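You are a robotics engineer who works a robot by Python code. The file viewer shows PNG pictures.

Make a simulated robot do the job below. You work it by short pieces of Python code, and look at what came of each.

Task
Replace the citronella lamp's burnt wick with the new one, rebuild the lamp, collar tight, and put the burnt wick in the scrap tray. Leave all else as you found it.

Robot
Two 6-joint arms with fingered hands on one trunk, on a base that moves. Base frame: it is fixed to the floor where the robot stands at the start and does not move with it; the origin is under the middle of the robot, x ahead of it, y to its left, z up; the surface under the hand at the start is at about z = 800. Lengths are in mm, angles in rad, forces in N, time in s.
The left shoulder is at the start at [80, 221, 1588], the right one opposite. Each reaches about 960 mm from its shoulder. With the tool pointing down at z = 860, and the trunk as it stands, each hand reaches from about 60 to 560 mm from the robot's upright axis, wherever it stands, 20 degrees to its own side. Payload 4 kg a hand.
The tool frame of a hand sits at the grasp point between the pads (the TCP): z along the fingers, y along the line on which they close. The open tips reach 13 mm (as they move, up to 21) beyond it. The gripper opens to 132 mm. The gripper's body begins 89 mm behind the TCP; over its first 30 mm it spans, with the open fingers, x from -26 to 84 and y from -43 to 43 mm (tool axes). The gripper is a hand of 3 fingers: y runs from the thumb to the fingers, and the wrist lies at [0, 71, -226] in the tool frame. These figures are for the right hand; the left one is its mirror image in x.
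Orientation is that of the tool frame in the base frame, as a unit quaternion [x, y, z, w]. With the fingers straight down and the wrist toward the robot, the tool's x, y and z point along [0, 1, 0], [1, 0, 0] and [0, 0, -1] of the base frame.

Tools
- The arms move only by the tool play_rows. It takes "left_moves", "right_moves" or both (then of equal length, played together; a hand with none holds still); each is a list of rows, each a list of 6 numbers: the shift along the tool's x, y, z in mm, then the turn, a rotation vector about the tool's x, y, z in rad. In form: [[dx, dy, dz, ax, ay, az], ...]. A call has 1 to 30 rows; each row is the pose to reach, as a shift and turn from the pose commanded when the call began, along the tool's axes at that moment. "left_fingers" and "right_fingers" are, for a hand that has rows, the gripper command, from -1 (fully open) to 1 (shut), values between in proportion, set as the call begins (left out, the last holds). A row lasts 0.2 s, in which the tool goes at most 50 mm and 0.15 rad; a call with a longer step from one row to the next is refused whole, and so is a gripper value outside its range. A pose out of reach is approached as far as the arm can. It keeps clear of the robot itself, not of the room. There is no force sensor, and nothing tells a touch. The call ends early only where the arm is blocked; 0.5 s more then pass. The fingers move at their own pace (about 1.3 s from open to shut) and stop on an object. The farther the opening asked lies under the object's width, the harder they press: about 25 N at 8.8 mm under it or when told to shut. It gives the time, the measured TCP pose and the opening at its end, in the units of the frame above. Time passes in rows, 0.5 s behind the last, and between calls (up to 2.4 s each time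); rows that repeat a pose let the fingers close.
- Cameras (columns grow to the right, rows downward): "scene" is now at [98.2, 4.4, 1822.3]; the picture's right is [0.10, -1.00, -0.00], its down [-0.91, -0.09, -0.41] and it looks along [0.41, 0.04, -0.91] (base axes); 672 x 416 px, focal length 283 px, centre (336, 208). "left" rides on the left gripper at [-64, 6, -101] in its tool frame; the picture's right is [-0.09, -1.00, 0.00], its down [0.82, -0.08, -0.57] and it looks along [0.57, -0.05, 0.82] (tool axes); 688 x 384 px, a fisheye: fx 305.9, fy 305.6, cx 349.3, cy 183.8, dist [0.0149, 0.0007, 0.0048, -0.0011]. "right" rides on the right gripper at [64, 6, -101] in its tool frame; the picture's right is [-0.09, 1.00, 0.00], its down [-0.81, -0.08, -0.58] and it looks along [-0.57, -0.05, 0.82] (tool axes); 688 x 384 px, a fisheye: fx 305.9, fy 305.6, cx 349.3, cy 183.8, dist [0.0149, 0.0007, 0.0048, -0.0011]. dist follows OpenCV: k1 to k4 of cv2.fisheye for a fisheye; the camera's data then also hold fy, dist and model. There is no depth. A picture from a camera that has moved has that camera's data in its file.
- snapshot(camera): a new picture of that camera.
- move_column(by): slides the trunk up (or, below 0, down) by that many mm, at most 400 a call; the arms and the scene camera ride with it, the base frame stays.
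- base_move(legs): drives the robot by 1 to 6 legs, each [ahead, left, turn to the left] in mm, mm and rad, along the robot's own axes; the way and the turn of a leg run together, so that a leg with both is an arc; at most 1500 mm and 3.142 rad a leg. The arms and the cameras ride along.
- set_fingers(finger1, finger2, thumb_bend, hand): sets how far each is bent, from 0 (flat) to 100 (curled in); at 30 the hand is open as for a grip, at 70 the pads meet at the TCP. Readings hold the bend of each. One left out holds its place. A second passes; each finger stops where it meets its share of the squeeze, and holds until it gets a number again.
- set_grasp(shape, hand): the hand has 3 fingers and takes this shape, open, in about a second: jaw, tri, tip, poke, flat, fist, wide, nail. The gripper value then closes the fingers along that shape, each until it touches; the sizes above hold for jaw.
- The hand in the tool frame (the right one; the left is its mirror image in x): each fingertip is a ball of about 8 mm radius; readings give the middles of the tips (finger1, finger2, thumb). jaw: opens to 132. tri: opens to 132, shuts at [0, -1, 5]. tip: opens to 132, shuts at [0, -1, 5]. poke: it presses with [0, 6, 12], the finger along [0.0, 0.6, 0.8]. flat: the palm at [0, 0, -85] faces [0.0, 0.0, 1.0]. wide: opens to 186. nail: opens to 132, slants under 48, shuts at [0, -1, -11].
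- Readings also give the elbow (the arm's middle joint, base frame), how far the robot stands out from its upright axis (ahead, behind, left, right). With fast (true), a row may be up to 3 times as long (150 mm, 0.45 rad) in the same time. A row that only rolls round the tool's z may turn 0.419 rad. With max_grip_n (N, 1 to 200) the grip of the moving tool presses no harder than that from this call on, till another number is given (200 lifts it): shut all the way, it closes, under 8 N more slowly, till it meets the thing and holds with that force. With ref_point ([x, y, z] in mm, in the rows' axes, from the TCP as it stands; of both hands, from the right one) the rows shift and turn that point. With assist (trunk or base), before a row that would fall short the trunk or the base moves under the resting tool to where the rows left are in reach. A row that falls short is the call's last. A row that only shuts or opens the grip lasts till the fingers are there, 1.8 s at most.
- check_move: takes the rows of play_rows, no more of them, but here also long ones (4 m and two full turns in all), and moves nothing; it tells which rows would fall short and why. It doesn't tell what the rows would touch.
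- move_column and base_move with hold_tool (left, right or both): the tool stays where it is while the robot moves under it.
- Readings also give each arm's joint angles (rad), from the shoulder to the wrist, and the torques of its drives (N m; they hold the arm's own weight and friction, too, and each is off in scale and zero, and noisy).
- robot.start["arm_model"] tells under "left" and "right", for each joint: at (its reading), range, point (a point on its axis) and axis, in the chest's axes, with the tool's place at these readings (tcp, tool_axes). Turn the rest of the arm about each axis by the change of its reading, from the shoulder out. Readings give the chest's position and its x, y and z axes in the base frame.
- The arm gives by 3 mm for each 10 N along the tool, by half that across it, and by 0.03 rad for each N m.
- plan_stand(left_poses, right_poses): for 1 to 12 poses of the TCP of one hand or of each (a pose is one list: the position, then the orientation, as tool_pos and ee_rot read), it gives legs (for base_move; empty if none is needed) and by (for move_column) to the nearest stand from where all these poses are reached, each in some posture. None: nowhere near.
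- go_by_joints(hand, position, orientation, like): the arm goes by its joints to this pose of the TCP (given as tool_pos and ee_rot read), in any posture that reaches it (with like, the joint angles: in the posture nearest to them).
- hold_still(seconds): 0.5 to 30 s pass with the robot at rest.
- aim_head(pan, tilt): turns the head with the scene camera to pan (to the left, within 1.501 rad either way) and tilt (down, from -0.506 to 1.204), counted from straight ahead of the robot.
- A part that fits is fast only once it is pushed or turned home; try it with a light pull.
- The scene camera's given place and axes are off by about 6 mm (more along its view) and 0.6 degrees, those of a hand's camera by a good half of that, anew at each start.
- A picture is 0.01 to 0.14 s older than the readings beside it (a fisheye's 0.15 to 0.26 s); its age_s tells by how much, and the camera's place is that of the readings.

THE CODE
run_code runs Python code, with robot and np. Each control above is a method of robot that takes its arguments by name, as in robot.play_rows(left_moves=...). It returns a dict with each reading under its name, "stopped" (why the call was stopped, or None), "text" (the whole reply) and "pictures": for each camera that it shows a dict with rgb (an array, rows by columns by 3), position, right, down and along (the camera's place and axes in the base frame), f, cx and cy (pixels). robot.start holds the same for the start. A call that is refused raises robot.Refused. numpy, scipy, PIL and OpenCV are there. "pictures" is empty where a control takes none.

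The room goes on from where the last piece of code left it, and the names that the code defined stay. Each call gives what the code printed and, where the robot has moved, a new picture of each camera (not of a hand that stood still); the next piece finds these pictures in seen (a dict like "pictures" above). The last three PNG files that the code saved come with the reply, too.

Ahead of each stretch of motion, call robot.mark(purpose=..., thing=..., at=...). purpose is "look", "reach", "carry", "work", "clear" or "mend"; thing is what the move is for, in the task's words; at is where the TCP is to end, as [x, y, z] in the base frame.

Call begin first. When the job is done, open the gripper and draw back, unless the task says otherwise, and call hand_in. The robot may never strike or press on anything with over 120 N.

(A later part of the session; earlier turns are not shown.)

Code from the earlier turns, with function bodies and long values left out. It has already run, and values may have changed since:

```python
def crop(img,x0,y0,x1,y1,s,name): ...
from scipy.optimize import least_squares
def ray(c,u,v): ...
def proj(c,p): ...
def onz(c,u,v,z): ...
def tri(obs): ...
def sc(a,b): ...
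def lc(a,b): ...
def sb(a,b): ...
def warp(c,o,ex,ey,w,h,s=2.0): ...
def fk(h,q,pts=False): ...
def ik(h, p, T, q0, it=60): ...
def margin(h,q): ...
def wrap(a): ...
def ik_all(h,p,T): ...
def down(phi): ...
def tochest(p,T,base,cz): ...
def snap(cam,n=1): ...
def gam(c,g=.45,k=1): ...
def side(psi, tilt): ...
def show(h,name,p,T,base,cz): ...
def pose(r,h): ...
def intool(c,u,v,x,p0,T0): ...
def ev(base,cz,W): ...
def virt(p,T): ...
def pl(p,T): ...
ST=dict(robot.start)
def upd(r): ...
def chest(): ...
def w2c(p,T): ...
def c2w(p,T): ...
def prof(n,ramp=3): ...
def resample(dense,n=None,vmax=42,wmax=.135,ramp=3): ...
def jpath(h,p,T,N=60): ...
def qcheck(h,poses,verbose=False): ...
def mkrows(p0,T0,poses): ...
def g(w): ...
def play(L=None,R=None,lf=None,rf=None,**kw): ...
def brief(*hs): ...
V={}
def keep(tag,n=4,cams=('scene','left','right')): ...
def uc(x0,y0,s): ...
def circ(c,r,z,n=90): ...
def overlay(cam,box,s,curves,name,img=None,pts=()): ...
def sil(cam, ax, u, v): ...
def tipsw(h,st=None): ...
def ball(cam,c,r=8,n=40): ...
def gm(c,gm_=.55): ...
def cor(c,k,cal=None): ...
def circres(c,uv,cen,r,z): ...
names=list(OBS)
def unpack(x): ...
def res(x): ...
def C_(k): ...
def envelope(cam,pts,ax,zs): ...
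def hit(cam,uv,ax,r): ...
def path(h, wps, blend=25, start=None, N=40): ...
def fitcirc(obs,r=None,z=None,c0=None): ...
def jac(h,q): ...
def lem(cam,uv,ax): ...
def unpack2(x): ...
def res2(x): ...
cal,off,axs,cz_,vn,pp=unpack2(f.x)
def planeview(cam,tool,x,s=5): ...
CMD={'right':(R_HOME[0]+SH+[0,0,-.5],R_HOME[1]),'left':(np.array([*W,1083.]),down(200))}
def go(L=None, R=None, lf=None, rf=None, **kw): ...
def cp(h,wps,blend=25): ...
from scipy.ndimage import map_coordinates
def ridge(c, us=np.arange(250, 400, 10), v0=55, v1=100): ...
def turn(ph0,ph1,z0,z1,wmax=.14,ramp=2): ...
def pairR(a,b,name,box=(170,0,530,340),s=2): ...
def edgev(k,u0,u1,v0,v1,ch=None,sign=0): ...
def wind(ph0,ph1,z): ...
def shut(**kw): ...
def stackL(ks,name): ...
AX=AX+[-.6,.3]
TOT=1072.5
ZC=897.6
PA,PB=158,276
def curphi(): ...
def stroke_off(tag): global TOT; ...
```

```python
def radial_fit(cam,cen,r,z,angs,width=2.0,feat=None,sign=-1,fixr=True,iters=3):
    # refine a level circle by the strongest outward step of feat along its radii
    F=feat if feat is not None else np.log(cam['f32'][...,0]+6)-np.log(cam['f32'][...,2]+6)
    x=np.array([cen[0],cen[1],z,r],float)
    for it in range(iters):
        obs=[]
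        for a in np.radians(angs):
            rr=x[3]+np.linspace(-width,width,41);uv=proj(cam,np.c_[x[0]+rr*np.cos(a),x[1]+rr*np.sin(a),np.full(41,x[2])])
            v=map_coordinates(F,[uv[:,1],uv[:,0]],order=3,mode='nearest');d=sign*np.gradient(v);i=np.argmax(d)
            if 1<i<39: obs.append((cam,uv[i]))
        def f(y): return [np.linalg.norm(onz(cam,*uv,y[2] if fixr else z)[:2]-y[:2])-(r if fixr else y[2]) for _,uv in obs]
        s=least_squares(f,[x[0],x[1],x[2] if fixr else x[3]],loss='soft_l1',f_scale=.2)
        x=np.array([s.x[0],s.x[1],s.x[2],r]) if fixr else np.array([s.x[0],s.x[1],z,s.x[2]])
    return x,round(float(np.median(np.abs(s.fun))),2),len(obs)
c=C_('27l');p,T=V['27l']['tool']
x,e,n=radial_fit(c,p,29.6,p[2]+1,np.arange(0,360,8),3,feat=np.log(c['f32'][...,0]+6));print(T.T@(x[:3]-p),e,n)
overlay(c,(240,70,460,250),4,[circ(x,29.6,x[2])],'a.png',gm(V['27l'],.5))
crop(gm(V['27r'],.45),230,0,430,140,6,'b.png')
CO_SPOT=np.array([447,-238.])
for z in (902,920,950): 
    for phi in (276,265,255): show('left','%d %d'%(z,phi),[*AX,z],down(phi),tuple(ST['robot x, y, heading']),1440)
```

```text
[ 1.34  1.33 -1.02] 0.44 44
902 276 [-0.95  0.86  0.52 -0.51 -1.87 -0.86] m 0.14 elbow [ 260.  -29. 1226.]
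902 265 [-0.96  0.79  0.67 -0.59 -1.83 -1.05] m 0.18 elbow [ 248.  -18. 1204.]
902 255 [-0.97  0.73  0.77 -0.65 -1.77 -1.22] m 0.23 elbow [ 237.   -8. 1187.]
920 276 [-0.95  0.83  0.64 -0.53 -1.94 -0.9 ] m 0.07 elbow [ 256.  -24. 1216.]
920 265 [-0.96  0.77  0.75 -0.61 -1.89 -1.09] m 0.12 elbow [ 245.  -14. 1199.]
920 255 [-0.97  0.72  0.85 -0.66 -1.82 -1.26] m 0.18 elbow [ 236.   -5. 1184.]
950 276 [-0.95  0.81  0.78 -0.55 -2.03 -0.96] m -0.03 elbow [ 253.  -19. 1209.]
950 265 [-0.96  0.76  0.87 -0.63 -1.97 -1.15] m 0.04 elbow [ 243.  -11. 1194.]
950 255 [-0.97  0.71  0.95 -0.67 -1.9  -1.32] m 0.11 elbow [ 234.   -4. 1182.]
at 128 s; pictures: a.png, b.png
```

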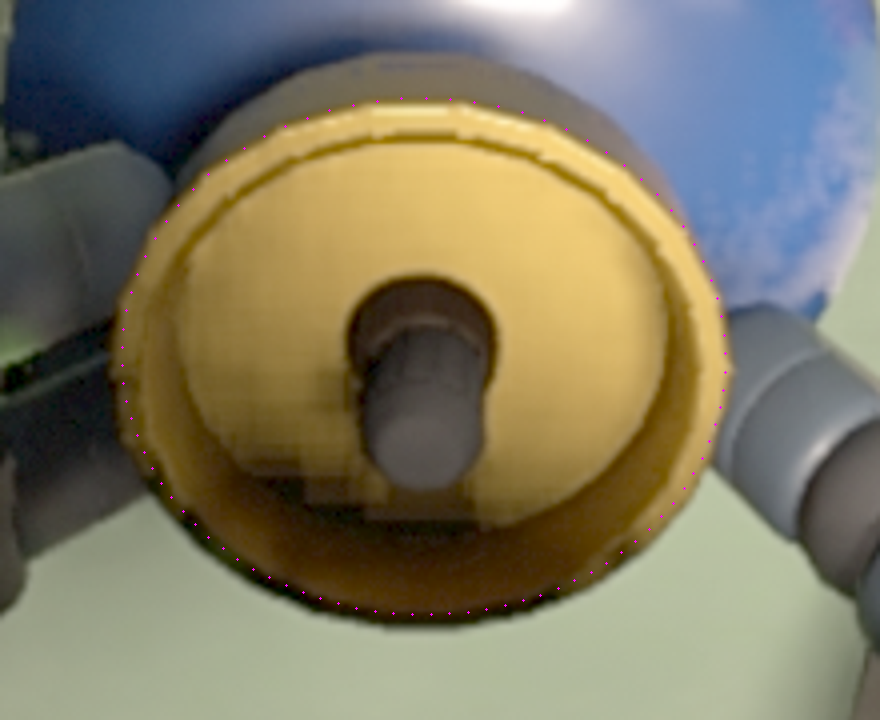

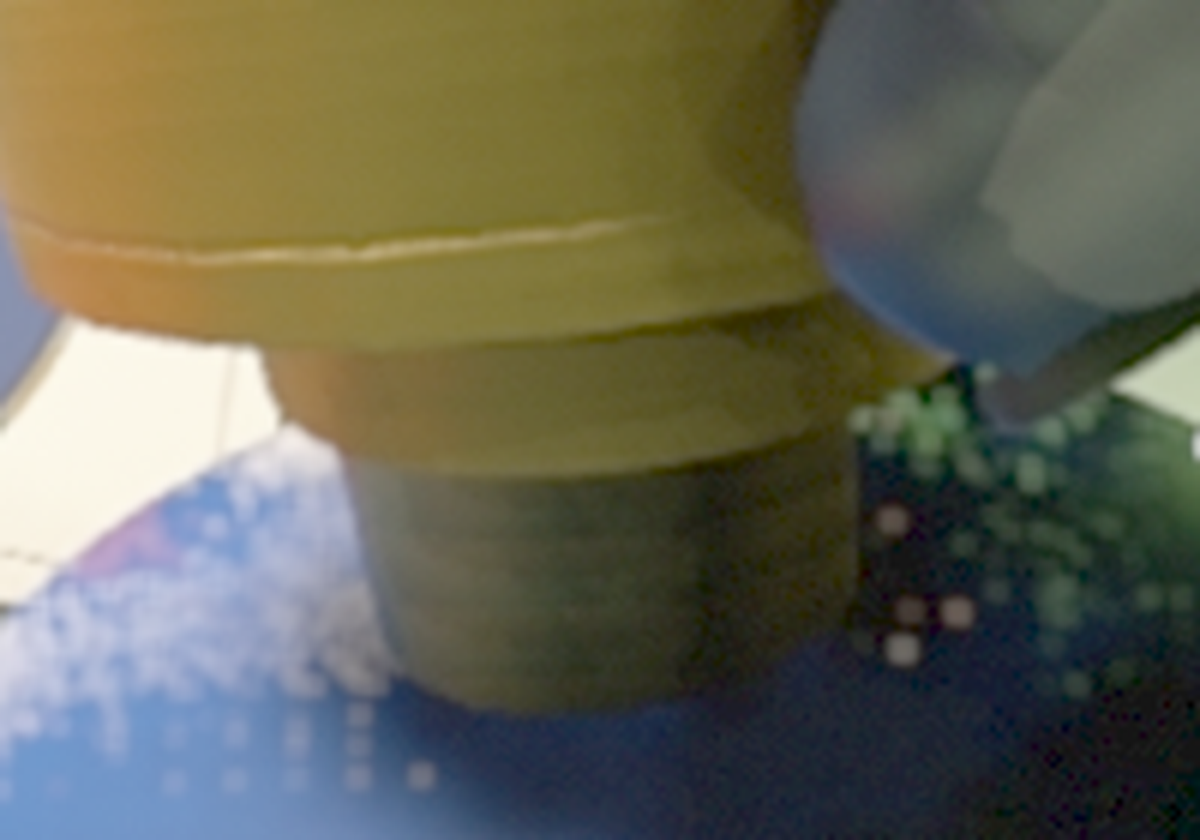

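```python
CO_SPOT=np.array([438,-234.]);ZCS=820.
PLl=[(np.array([*AX,z]),down(a)) for z,a in ((905,276),(911,276),(919,274),(929,270),(940,264))]
PLl+=resample(path('left',[([*AX,968],down(250)),([535,-218,955],down(222)),([*CO_SPOT,915],down(198)),([*CO_SPOT,ZCS+10],down(198))],[14,40,45],start=PLl[-1]),vmax=28,ramp=2)
PLl+=[(np.array([*CO_SPOT,ZCS+d]),down(198)) for d in (5,2,0)]
print(len(PLl),qcheck('left',PLl,True))
ck=robot.check_move(left_moves=mkrows(*CMD['left'],PLl))['text'];print(ck)
```

```text
[ 623. -240.  905.] [ 0.  0. -1.] [-0.94  0.85  0.56 -0.52 -1.88 -0.88] 0.13
[ 623. -240.  911.] [ 0.  0. -1.] [-0.94  0.84  0.59 -0.53 -1.9  -0.89] 0.11
[ 623. -240.  919.] [ 0.  0. -1.] [-0.94  0.82  0.66 -0.55 -1.92 -0.94] 0.08
[ 623. -240.  929.] [ 0.  0. -1.] [-0.94  0.79  0.75 -0.58 -1.94 -1.03] 0.07
[ 623. -240.  940.] [ 0.  0. -1.] [-0.95  0.75  0.85 -0.63 -1.93 -1.16] 0.08
[ 623. -240.  945.] [ 0.  0. -1.] [-0.95  0.74  0.88 -0.64 -1.93 -1.21] 0.08
[ 623. -240.  955.] [ 0.  0. -1.] [-0.96  0.72  0.96 -0.67 -1.91 -1.31] 0.09
[ 617. -238.  966.] [ 0.  0. -1.] [-0.97  0.66  1.08 -0.7  -1.89 -1.46] 0.12
[ 596. -233.  964.] [ 0.  0. -1.] [-0.99  0.57  1.24 -0.72 -1.87 -1.59] 0.14
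[ 572. -227.  960.] [ 0.  0. -1.] [-1.01  0.47  1.39 -0.72 -1.83 -1.71] 0.17
[ 547. -223.  956.] [ 0.  0. -1.] [-1.03  0.39  1.51 -0.72 -1.79 -1.81] 0.21
[ 521. -222.  948.] [ 0.  0. -1.] [-1.07  0.3   1.61 -0.7  -1.75 -1.89] 0.26
[ 495. -225.  939.] [ 0.  0. -1.] [-1.1   0.24  1.68 -0.68 -1.7  -1.95] 0.31
[ 470. -229.  928.] [ 0.  0. -1.] [-1.15  0.17  1.73 -0.67 -1.65 -1.99] 0.35
[ 450. -232.  910.] [ 0.  0. -1.] [-1.18  0.12  1.74 -0.65 -1.59 -2.01] 0.41
[ 439. -234.  885.] [ 0.  0. -1.] [-1.2   0.09  1.71 -0.65 -1.53 -1.98] 0.48
[ 438. -234.  857.] [ 0.  0. -1.] [-1.21  0.08  1.64 -0.65 -1.46 -1.94] 0.54
[ 438. -234.  839.] [ 0.  0. -1.] [-1.21  0.08  1.58 -0.65 -1.42 -1.91] 0.59
[ 438. -234.  830.] [ 0.  0. -1.] [-1.21  0.08  1.56 -0.66 -1.4  -1.89] 0.61
[ 438. -234.  825.] [ 0.  0. -1.] [-1.21  0.08  1.54 -0.66 -1.39 -1.88] 0.62
[ 438. -234.  822.] [ 0.  0. -1.] [-1.21  0.08  1.53 -0.66 -1.38 -1.88] 0.63
[ 438. -234.  820.] [ 0.  0. -1.] [-1.21  0.08  1.53 -0.66 -1.38 -1.87] 0.63
22 0.07028738160631898
every row is in reach
left fingertips at the last pose, as now bent (base frame): [[405.0, -234.0, 815.0], [412.0, -257.0, 815.0], [470.0, -226.0, 817.0]]
at 128 s; pictures: scene
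```

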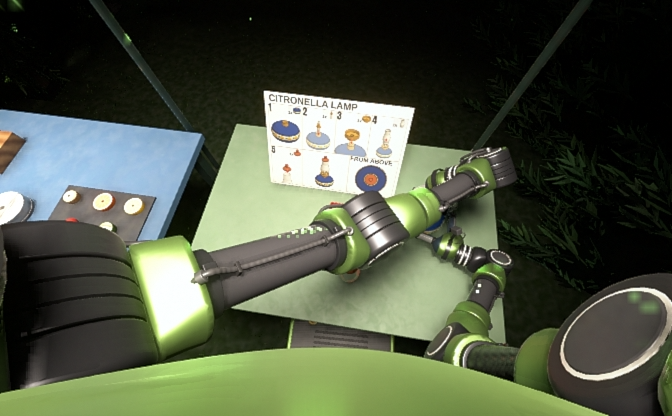

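```python
robot.mark(purpose='carry',thing='collar',at=[*CO_SPOT,ZCS])
r=go(PLl[:4]+[(np.array([*AX,z]),down(a)) for z,a in ((940,264),(949,258),(954,255))]);brief('left')
keep('28',3,('left','right'))
crop(gm(V['28r'],.5),230,0,430,140,6,'b.png');crop(gm(V['28l'],.5),240,30,460,250,4,'a.png')
```

```text
left off aim [-0.2 -0.9  0.7] rot deg [-0.03 -0.23  0.07]
left [ 623.1 -240.8  954.7] z [0.004, -0.001, -1.0] phi 255.1 w 49.4 tips [[-11.7, 32.8, 4.3], [12.5, 33.0, 5.2], [-0.1, -32.0, 2.6]] 
   q [-0.965, 0.695, 0.0, 1.002, -0.682, -1.918, -1.337] tq [-0.78, 22.37, -1.0, 8.3, -0.01, -0.41, 0.02]
t 129.7 chest [110.0, -167.8, 1440.6] [109.4, -163.6, 0.306]
at 130 s; pictures: scene, left, b.png, a.png
```

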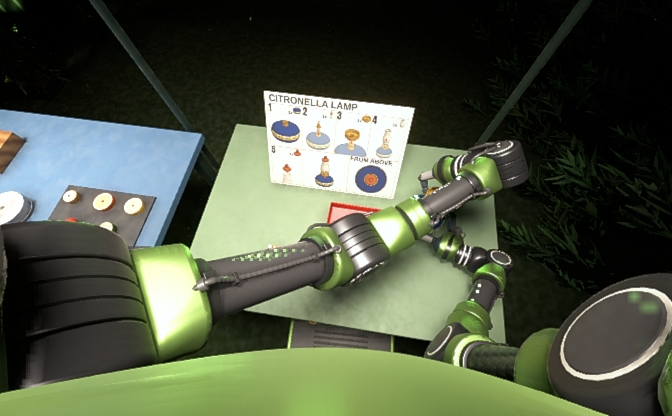

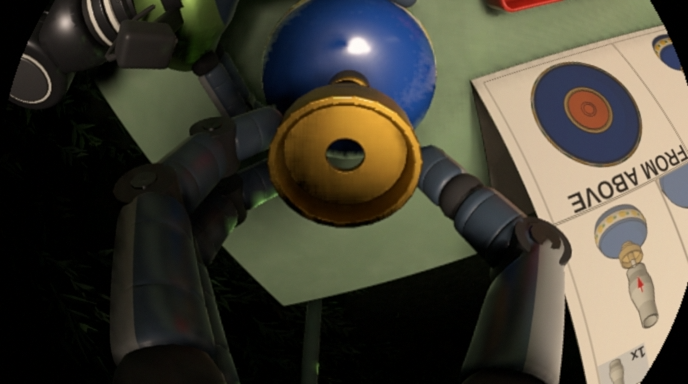

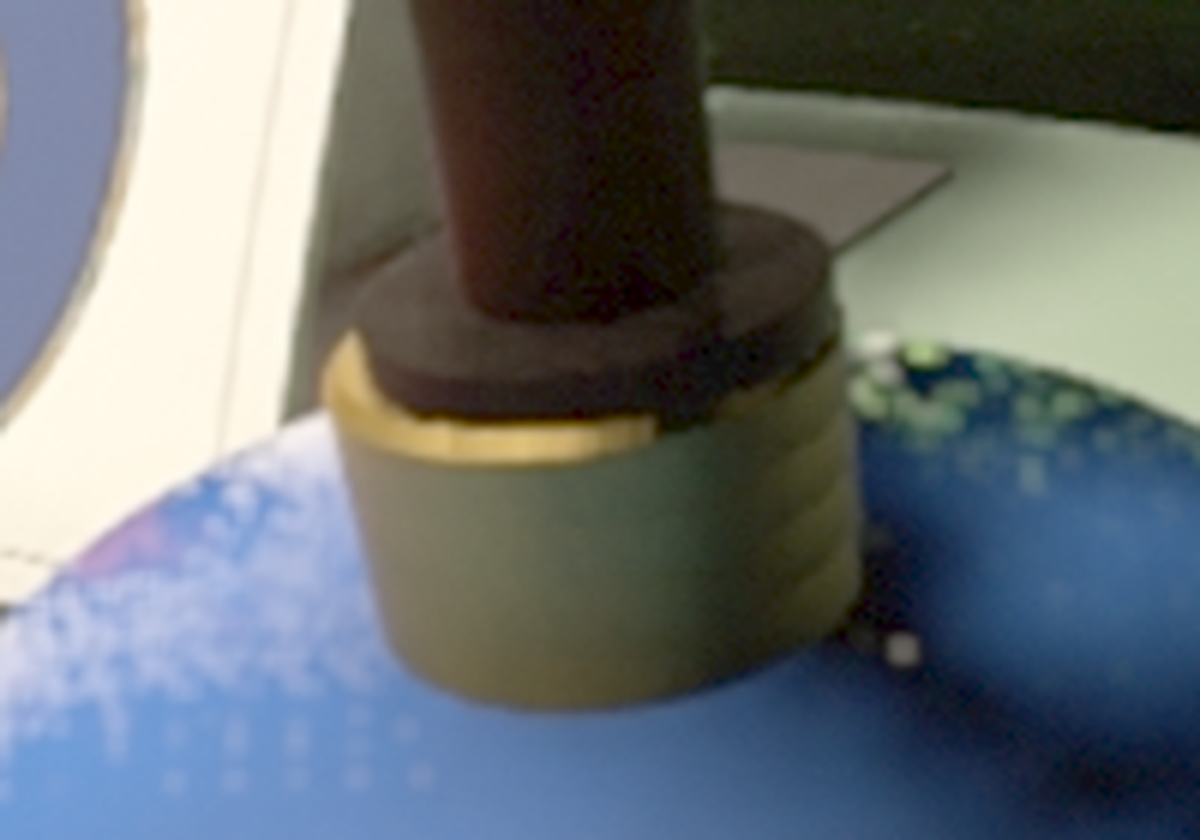

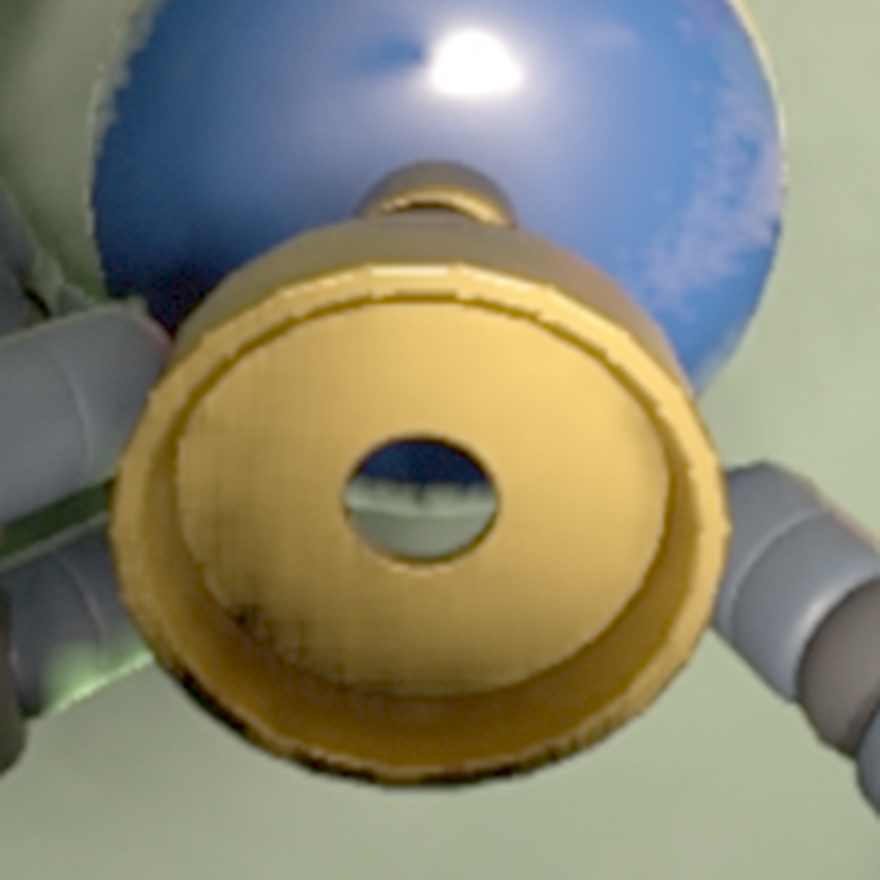

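```python
PLl=resample(cp('left',[([535,-216,955],down(222)),([*CO_SPOT,915],down(198)),([*CO_SPOT,ZCS+10],down(198))],[40,45]),vmax=32,ramp=2)
PLl+=[(np.array([*CO_SPOT,ZCS+d]),down(198)) for d in (5,2,0)]
print(len(PLl),qcheck('left',PLl))
r=go(PLl);brief('left')
keep('29',3)
pairR('28l','29l','a.png',(240,50,460,250),3)
```

```text
15 0.10811512143817059
left off aim [ 1.2 -2.3  1.4] rot deg [ 0.09 -0.07  0.14]
left [ 439.2 -236.3  821.4] z [0.001, 0.002, -1.0] phi 198.1 w 49.4 tips [[-11.7, 32.8, 4.3], [12.5, 33.0, 5.2], [-0.1, -32.0, 2.6]] 
   q [-1.215, 0.08, 0.0, 1.536, -0.665, -1.388, -1.869] tq [-0.16, 9.31, -0.85, 8.08, -0.06, 0.23, 0.06]
t 133.1 chest [110.1, -168.0, 1439.6] [109.4, -163.6, 0.306]
at 133 s; pictures: scene, left, a.png
```

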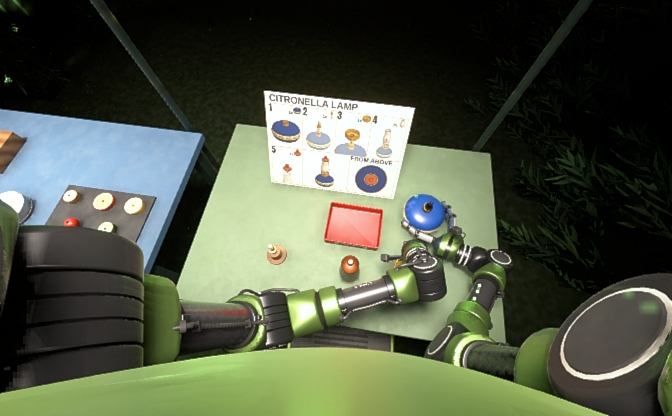

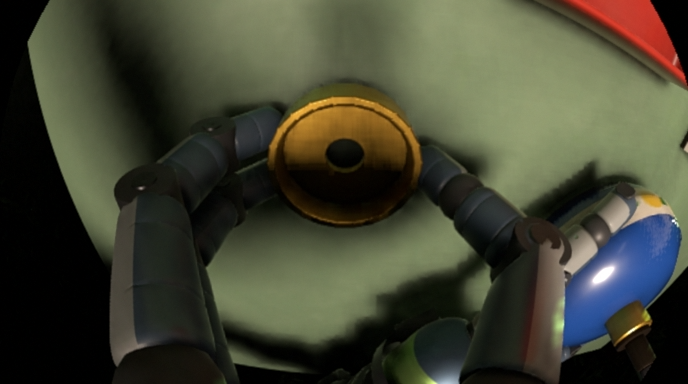

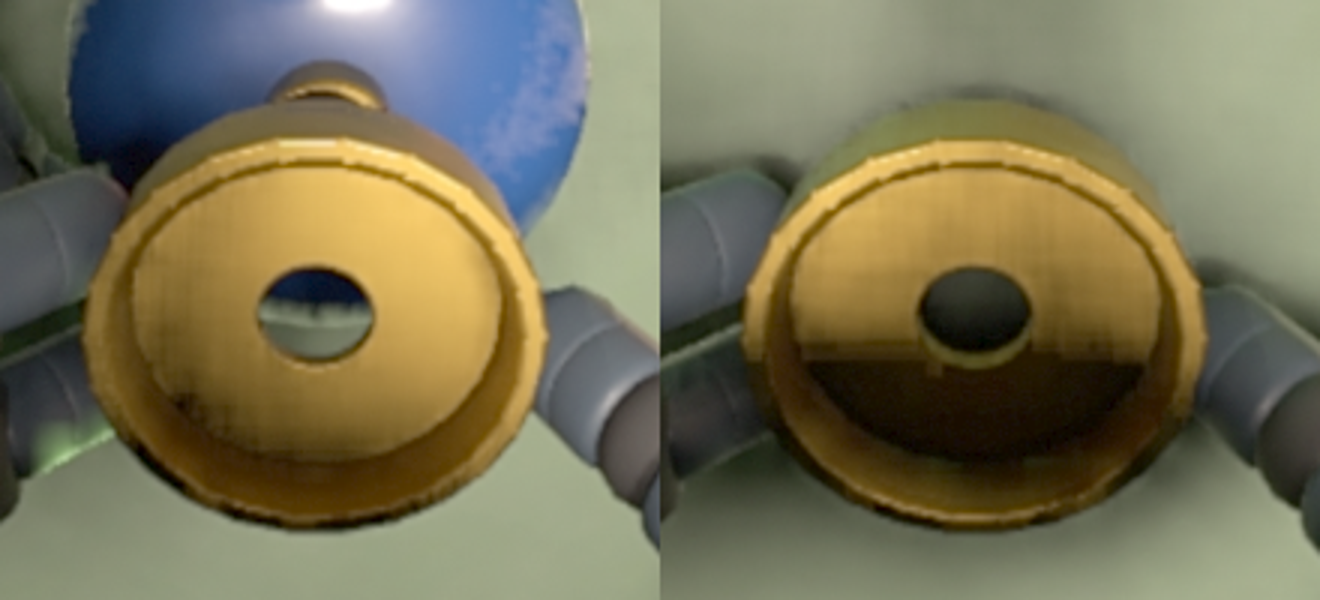

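```python
robot.mark(purpose='clear',thing='collar',at=[*CO_SPOT,ZCS])
r=upd(robot.set_grasp(shape='tri',hand='left'));brief()
keep('30',4,('left','right'))
pairR('29l','30l','a.png',(240,50,460,250),3)
crop(gm(V['30l'],.45),590,280,688,384,9,'b.png')
crop(gm(V['30r'],.45),260,0,400,130,8,'c.png')
```

```text
left [ 439.5 -234.8  819.9] z [0.001, 0.002, -1.0] phi 198.1 w 131.1 tips [[-11.9, 69.9, 6.4], [11.5, 70.9, 6.9], [-0.4, -73.1, 5.4]] 
   q [-1.215, 0.08, 0.0, 1.534, -0.665, -1.384, -1.866] tq [-0.93, 10.53, -1.01, 8.63, -0.11, 0.01, 0.09]
right [ 621.2 -248.6  834.5] z [0.678, 0.705, -0.208] phi 316.0 w 122.3 tips [[11.8, 64.3, 6.1], [-12.3, 64.9, 6.7], [0.0, -75.0, 3.5]] 
   q [0.668, -0.117, 0.0, 1.243, 1.293, -1.772, -0.36] tq [0.05, 5.8, -0.34, 4.95, -0.07, -0.01, -0.19]
t 134.0 chest [110.3, -168.1, 1439.5] [109.4, -163.6, 0.306]
at 134 s; pictures: scene, left, a.png, b.png, c.png
```

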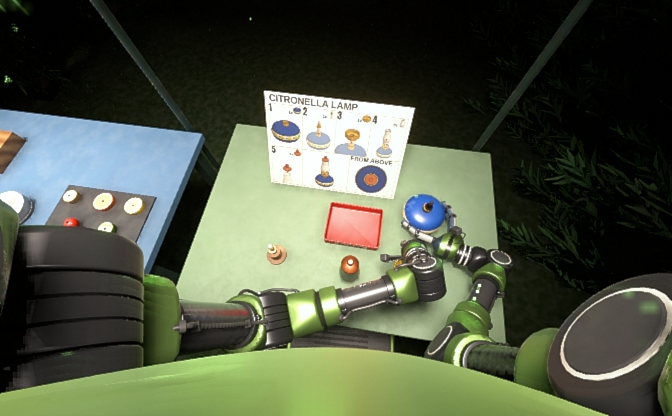

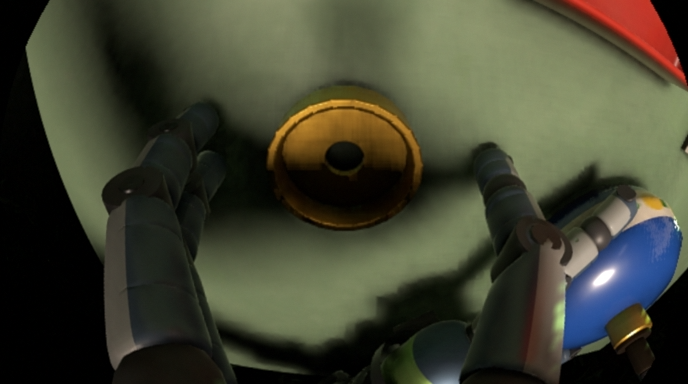

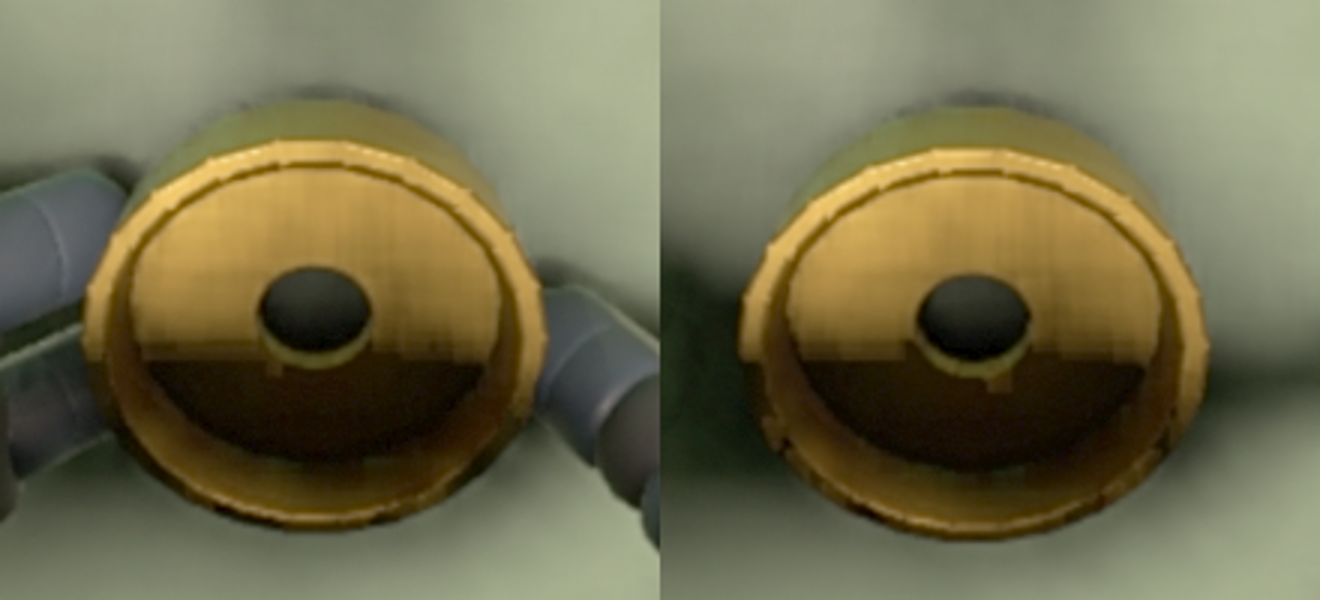

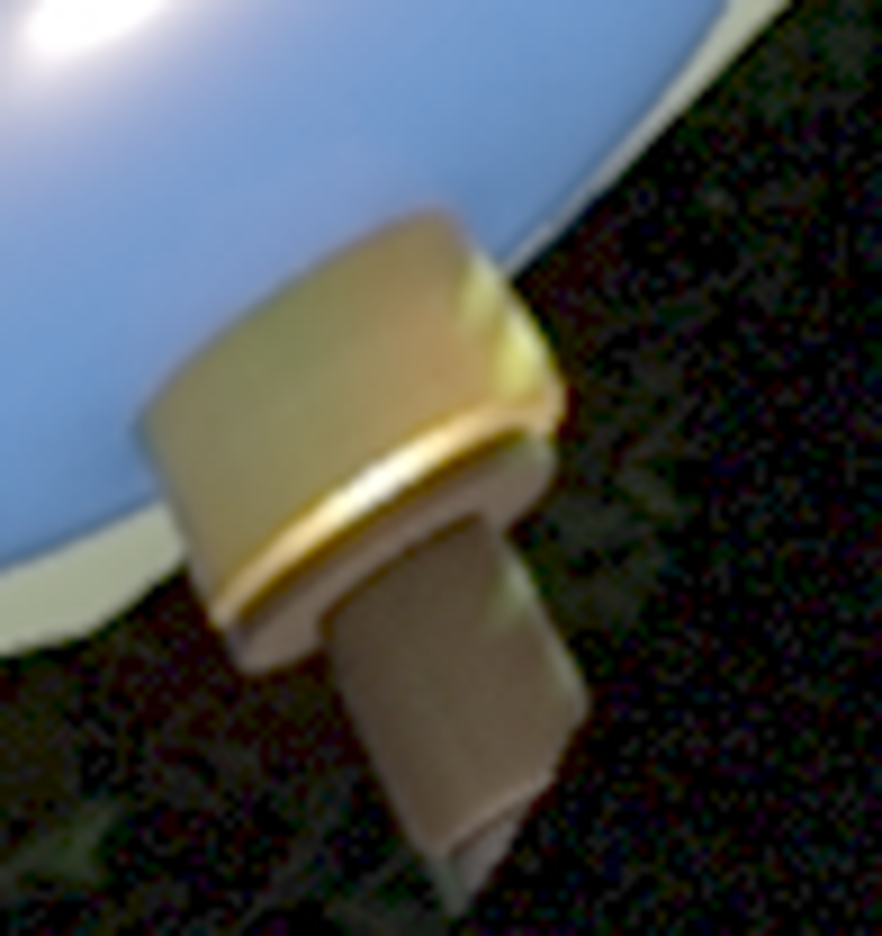

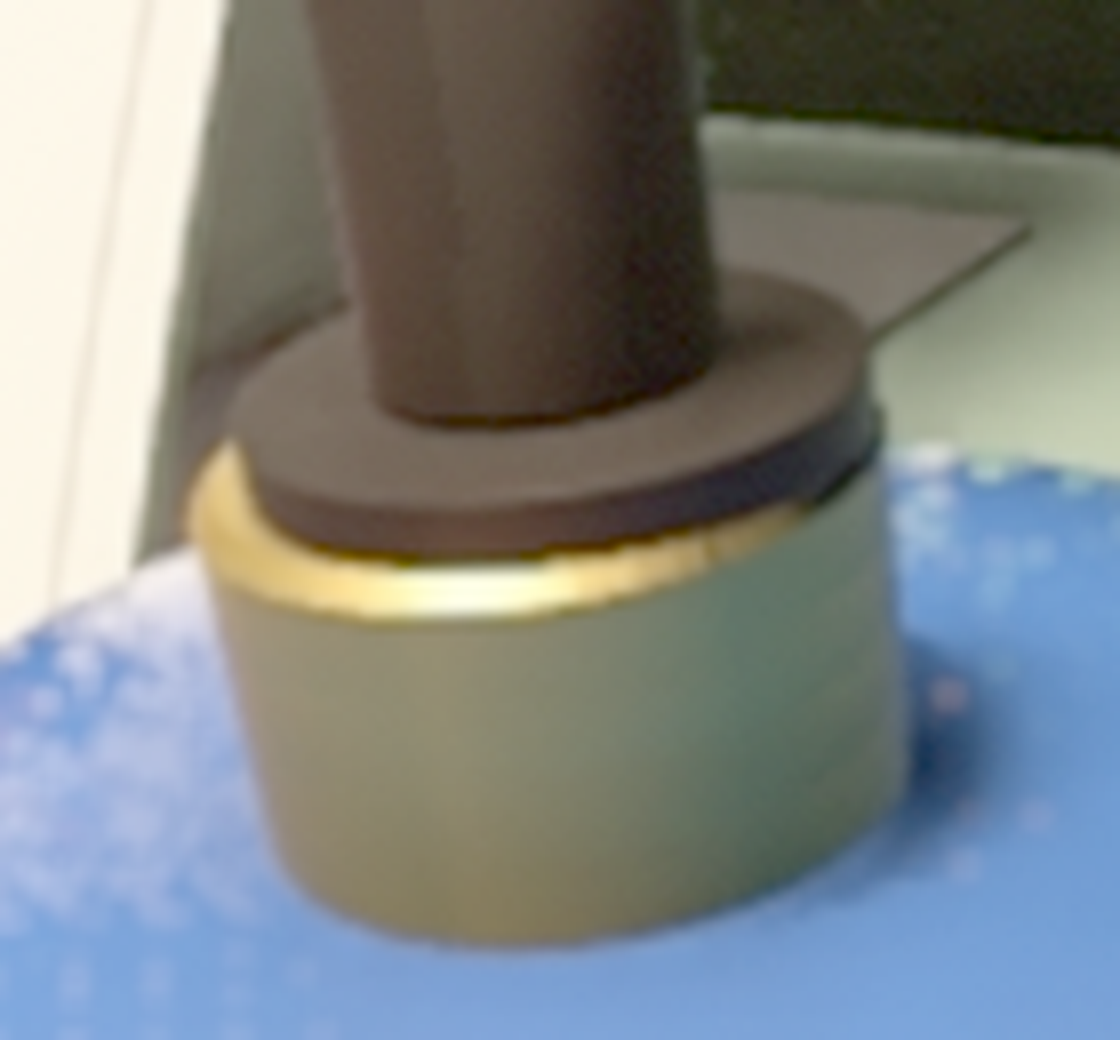

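```python
cl,cr=C_('30l'),C_('30r');a_=uc(590,280,9);b_=uc(260,0,8)
nk=[(cr,b_(*p)) for p in [(186,520),(230,578),(330,615),(450,625),(600,610),(740,560),(850,495),(885,430)]]+[(cl,a_(*p)) for p in [(212,612),(270,535),(380,460),(490,405),(563,400)]]
def f(x): return [np.linalg.norm(onz(c,*uv,x[2])[:2]-x[:2])-x[3] for c,uv in nk]
s=least_squares(f,[624,-241,876,14]);NK=s.x;print('neck top',NK,np.round(s.fun,1))
print('neck by right cam alone',fitcirc(nk[:8],r=14,c0=[624,-241,876,14]))
A=NK[:2]
for n,uv,r_ in [('neck foot',(520,952),14),('flange low',(480,560),12.7),('flange top',(470,510),12.7),('tube foot',(520,425),7)]: print('R',n,hit(cr,b_(*uv),A,r_))
print('R tube',sil(cr,A,*b_(335,160)),sil(cr,A,*b_(707,130)),'flange',sil(cr,A,*b_(228,425)),sil(cr,A,*b_(868,345)))
for n,uv,r_ in [('neck foot',(285,290),14),('neck top',(380,460),14),('flange top',(385,535),12.7),('tube foot',(400,555),7),('tube top',(500,800),7)]: print('L',n,hit(cl,a_(*uv),A,r_))
c=C_('13l');print('tip from above',[ (z,onz(c,347,197,z)) for z in (908,912,916)])
c=C_('0l');w_=uc(500,130,8);NW=pp[names.index('newtip')][:2]
for n,uv in dict(tipcentre=(692,785),tubetopL=(610,735),tubetopR=(680,680),flangeL=(510,680),flangeR=(640,548),standL=(400,595),standR=(570,410),tailL=(470,570),tailR=(555,505)).items(): print(n,sil(c,NW,*w_(*uv)))
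```

```text
neck top [ 623.38 -240.84  880.34   15.28] [-1.2 -0.3  0.8  1.6  1.8  0.8 -0.2 -1.3 -2.9  0.4  0.  -1.4  1.8]
neck by right cam alone (array([ 624.14, -239.54,  878.23,   14.  ]), np.float64(0.26))
R neck foot [ 612.24 -249.33  864.59]
R flange low [ 613.72 -249.08  880.72]
R flange top [ 613.68 -249.04  882.69]
R tube foot [ 618.71 -246.05  883.36]
R tube (5.7, 892.7) (-8.0, 891.8) flange (11.6, 883.2) (-13.2, 882.7)
L neck foot [ 610.91 -234.48  866.29]
L neck top [ 610.97 -234.36  880.07]
L flange top [ 611.43 -236.54  884.38]
L tube foot [ 617.01 -237.94  885.13]
L tube top [ 616.62 -239.05  903.2 ]
tip from above [(908, array([ 626.32, -245.63,  908.  ])), (912, array([ 624.79, -242.95,  912.  ])), (916, array([ 623.25, -240.26,  916.  ]))]
tipcentre (-1.6, 899.3)
tubetopL (-6.2, 885.9)
tubetopR (5.1, 886.6)
flangeL (-12.5, 869.4)
flangeR (11.8, 867.5)
standL (-17.7, 846.9)
standR (16.7, 843.0)
tailL (-7.9, 851.0)
tailR (6.7, 852.5)
at 134 s; pictures: none, as the robot has not moved
```

```python
ZW=900.5;PHW=228;AXW=np.array([623.2,-239.8])
PLl=resample(cp('left',[([*CO_SPOT,905],down(198)),([535,-220,958],down(212)),([*AXW,960],down(PHW)),([*AXW,ZW],down(PHW))],[40,40,26]),vmax=36,ramp=3)
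print(len(PLl),qcheck('left',PLl,True))
robot.mark(purpose='reach',thing='burnt wick',at=[*AXW,ZW])
r=go(PLl,lf=g(70));brief('left')
keep('31',3,('left','right'))
p,T=V['31l']['tool']
overlay(C_('31l'),(270,80,430,240),6,[circ(p,12.7,883.5),circ(p,7,902),circ(p,14,879.5)],'a.png',gm(V['31l'],.45))
crop(gm(V['31r'],.5),150,0,550,150,3,'b.png')
```

```text
[ 438. -234.  828.] [ 0.  0. -1.] [-1.21  0.08  1.56 -0.66 -1.4  -1.89] 0.61
[ 438. -234.  844.] [ 0.  0. -1.] [-1.21  0.08  1.6  -0.65 -1.44 -1.92] 0.57
[ 438. -234.  869.] [ 0.  0. -1.] [-1.21  0.08  1.67 -0.65 -1.49 -1.96] 0.52
[ 447. -233.  900.] [ 0.  0. -1.] [-1.19  0.11  1.73 -0.65 -1.56 -2.01] 0.44
[ 470. -229.  922.] [ 0.  0. -1.] [-1.15  0.16  1.73 -0.65 -1.61 -2.03] 0.39
[ 498. -225.  938.] [ 0.  0. -1.] [-1.1   0.22  1.69 -0.66 -1.65 -2.03] 0.36
[ 528. -223.  951.] [ 0.  0. -1.] [-1.05  0.3   1.63 -0.67 -1.67 -2.01] 0.33
[ 560. -226.  958.] [ 0.  0. -1.] [-1.02  0.39  1.52 -0.68 -1.69 -1.95] 0.32
[ 592. -233.  959.] [ 0.  0. -1.] [-0.99  0.49  1.36 -0.69 -1.69 -1.86] 0.31
[ 620. -239.  949.] [ 0.  0. -1.] [-0.97  0.58  1.18 -0.7  -1.67 -1.75] 0.34
[ 623. -240.  925.] [ 0.  0. -1.] [-0.97  0.59  1.09 -0.69 -1.61 -1.7 ] 0.39
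[ 623. -240.  909.] [ 0.  0. -1.] [-0.97  0.59  1.04 -0.69 -1.58 -1.67] 0.43
[ 623. -240.  900.] [ 0.  0. -1.] [-0.97  0.59  1.02 -0.69 -1.56 -1.65] 0.45
13 0.31318059383083385
left off aim [ 1.1 -1.2  1.6] rot deg [ 0.07 -0.15  0.06]
left [ 624.3 -241.   902.1] z [0.003, 0.001, -1.0] phi 228.1 w 68.8 tips [[-11.9, 43.4, 4.8], [11.3, 41.8, 4.3], [-0.2, -43.9, 4.1]] 
   q [-0.972, 0.583, 0.0, 1.042, -0.698, -1.567, -1.655] tq [-1.88, 19.62, -1.17, 8.18, -0.17, -0.06, 0.02]
t 137.1 chest [110.6, -167.5, 1440.1] [109.4, -163.6, 0.306]
at 137 s; pictures: scene, left, a.png, b.png
```

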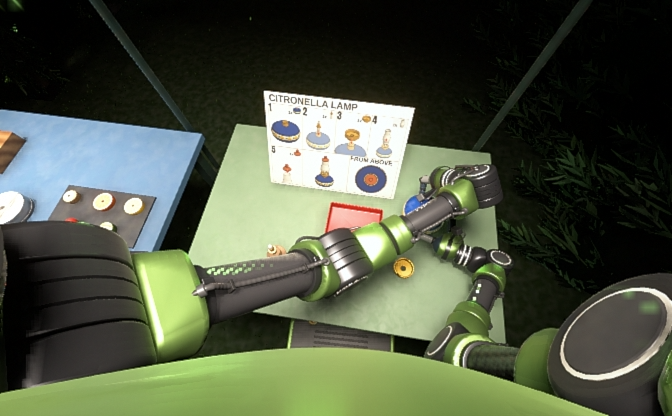

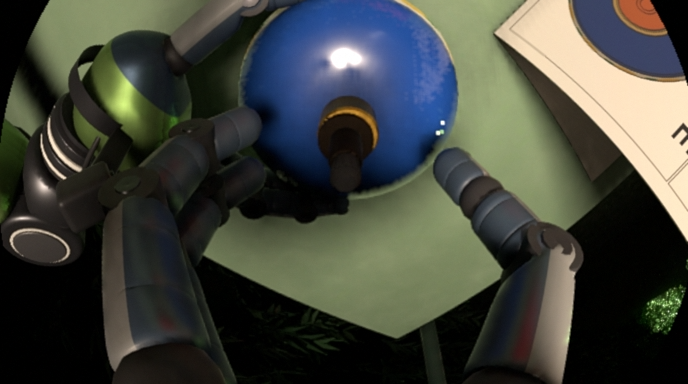

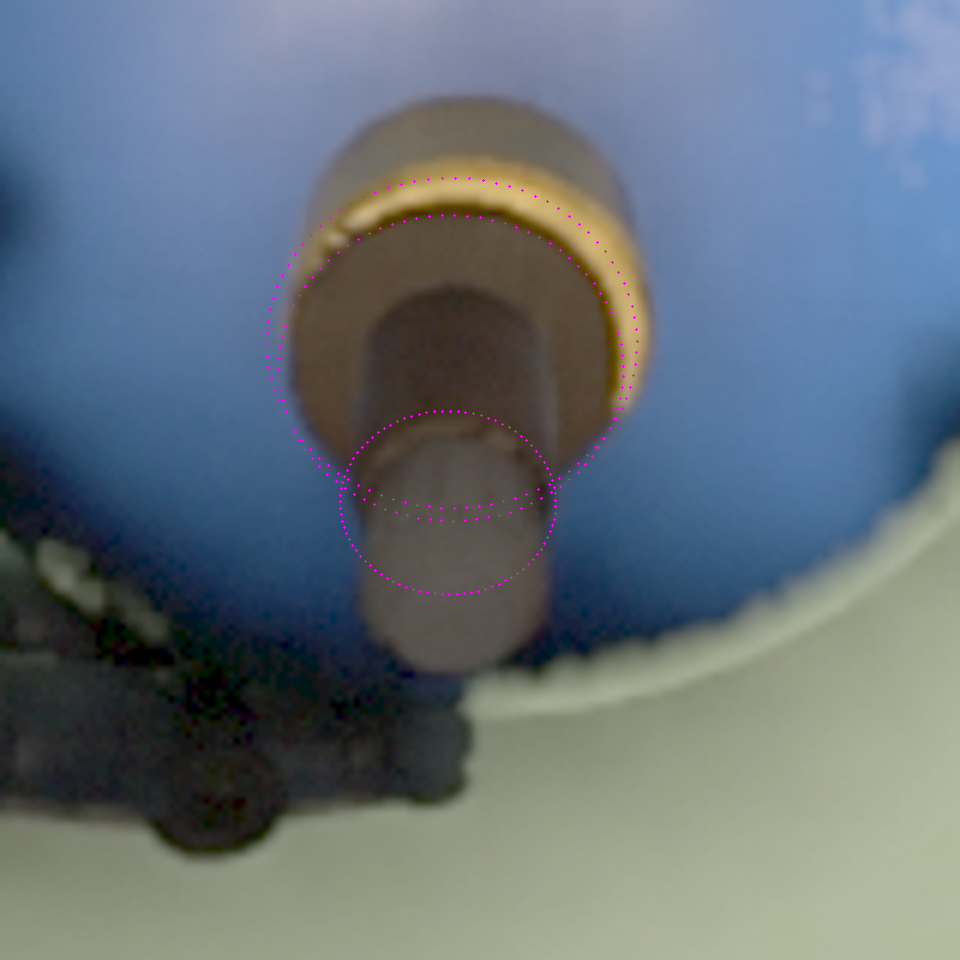

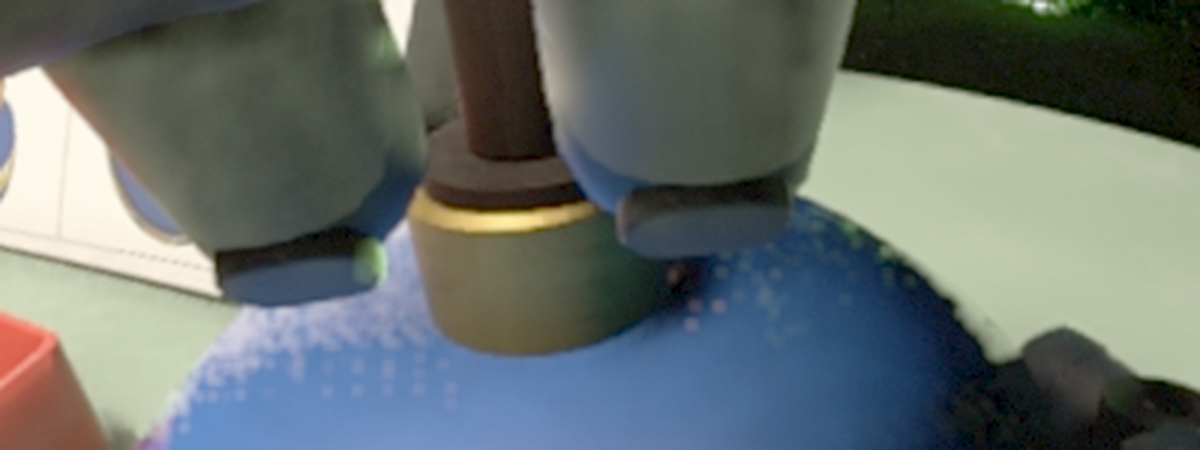

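```python
shut(max_grip_n=10);brief('left');print(ST['left_bend'])
keep('32',3,('left','right'))
crop(gm(V['32l'],.45),270,80,430,240,6,'a.png')
crop(gm(V['32r'],.5),210,0,450,130,5,'b.png')
```

```text
left [ 624.6 -240.4  901.9] z [0.003, 0.001, -1.0] phi 228.1 w 4.4 tips [[-12.0, 9.1, 5.1], [12.2, 8.7, 5.2], [-0.3, -10.6, 4.7]] 
   q [-0.972, 0.581, 0.0, 1.042, -0.698, -1.566, -1.653] tq [-2.03, 19.67, -1.34, 7.38, 0.43, -0.05, 0.06]
t 140.1 chest [110.9, -167.2, 1440.1] [109.4, -163.6, 0.306]
[70.0, 70.0, 69.0]
at 140 s; pictures: scene, left, a.png, b.png
```

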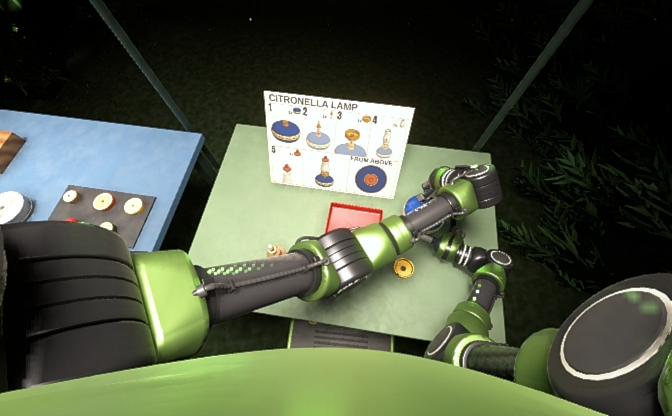

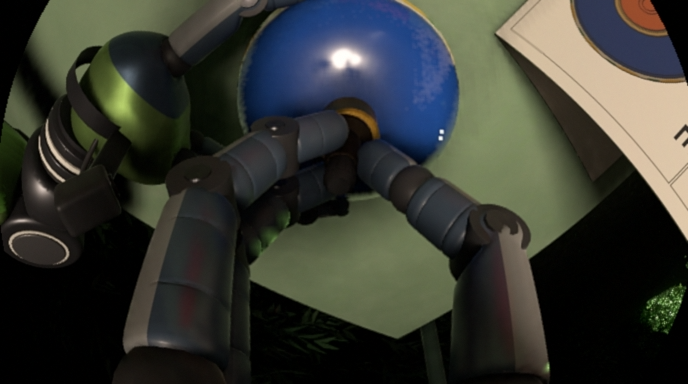

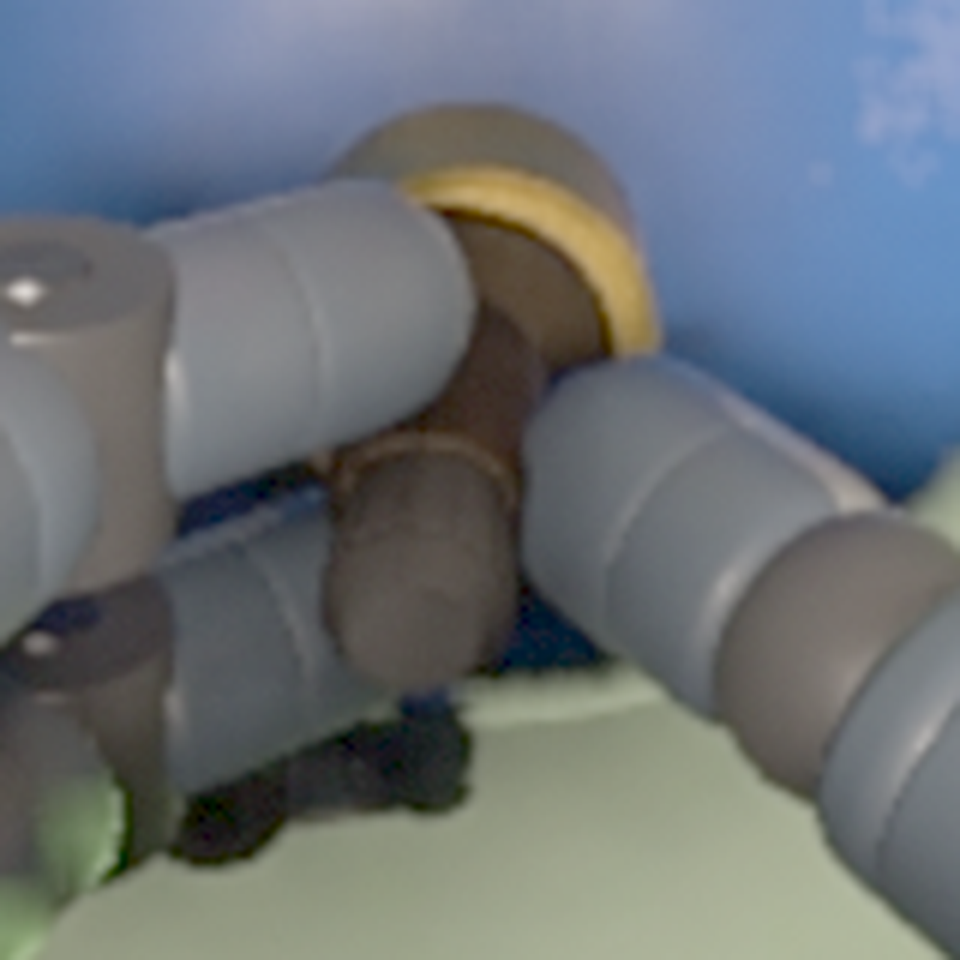

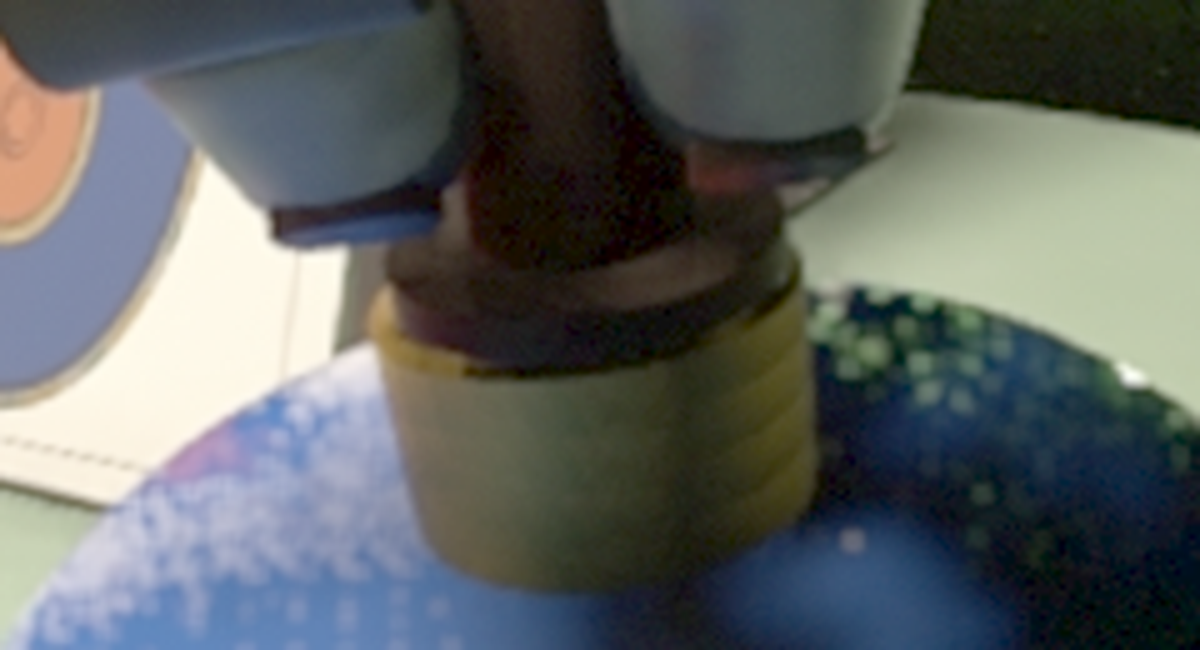

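```python
robot.mark(purpose='carry',thing='burnt wick',at=[*AXW,ZW+66])
PLl=[(np.array([AXW[0]+.7*f,AXW[1]+1.5*f,ZW+d]),down(PHW)) for d,f in ((3,.7),(9,1),(19,1),(32,1),(45,.7),(56,.5),(63,.5),(66,.5))]
r=go(PLl);brief('left')
keep('33',3,('left','right'))
crop(gm(V['33l'],.45),270,40,430,240,5,'a.png')
crop(gm(V['33r'],.5),260,0,400,130,8,'b.png')
```

```text
left off aim [ 1.95 -2.25  1.7 ] rot deg [ 0.07 -0.15  0.06]
left [ 625.5 -241.3  968.2] z [0.003, 0.001, -1.0] phi 228.1 w 4.4 tips [[-11.7, 10.3, 4.9], [12.2, 8.7, 5.2], [1.2, -8.7, 4.5]] 
   q [-0.972, 0.592, 0.0, 1.216, -0.705, -1.707, -1.773] tq [-0.75, 20.68, -1.1, 8.31, -0.15, -0.16, -0.04]
t 142.3 chest [110.7, -167.5, 1440.1] [109.4, -163.6, 0.306]
at 142 s; pictures: scene, left, a.png, b.png
```

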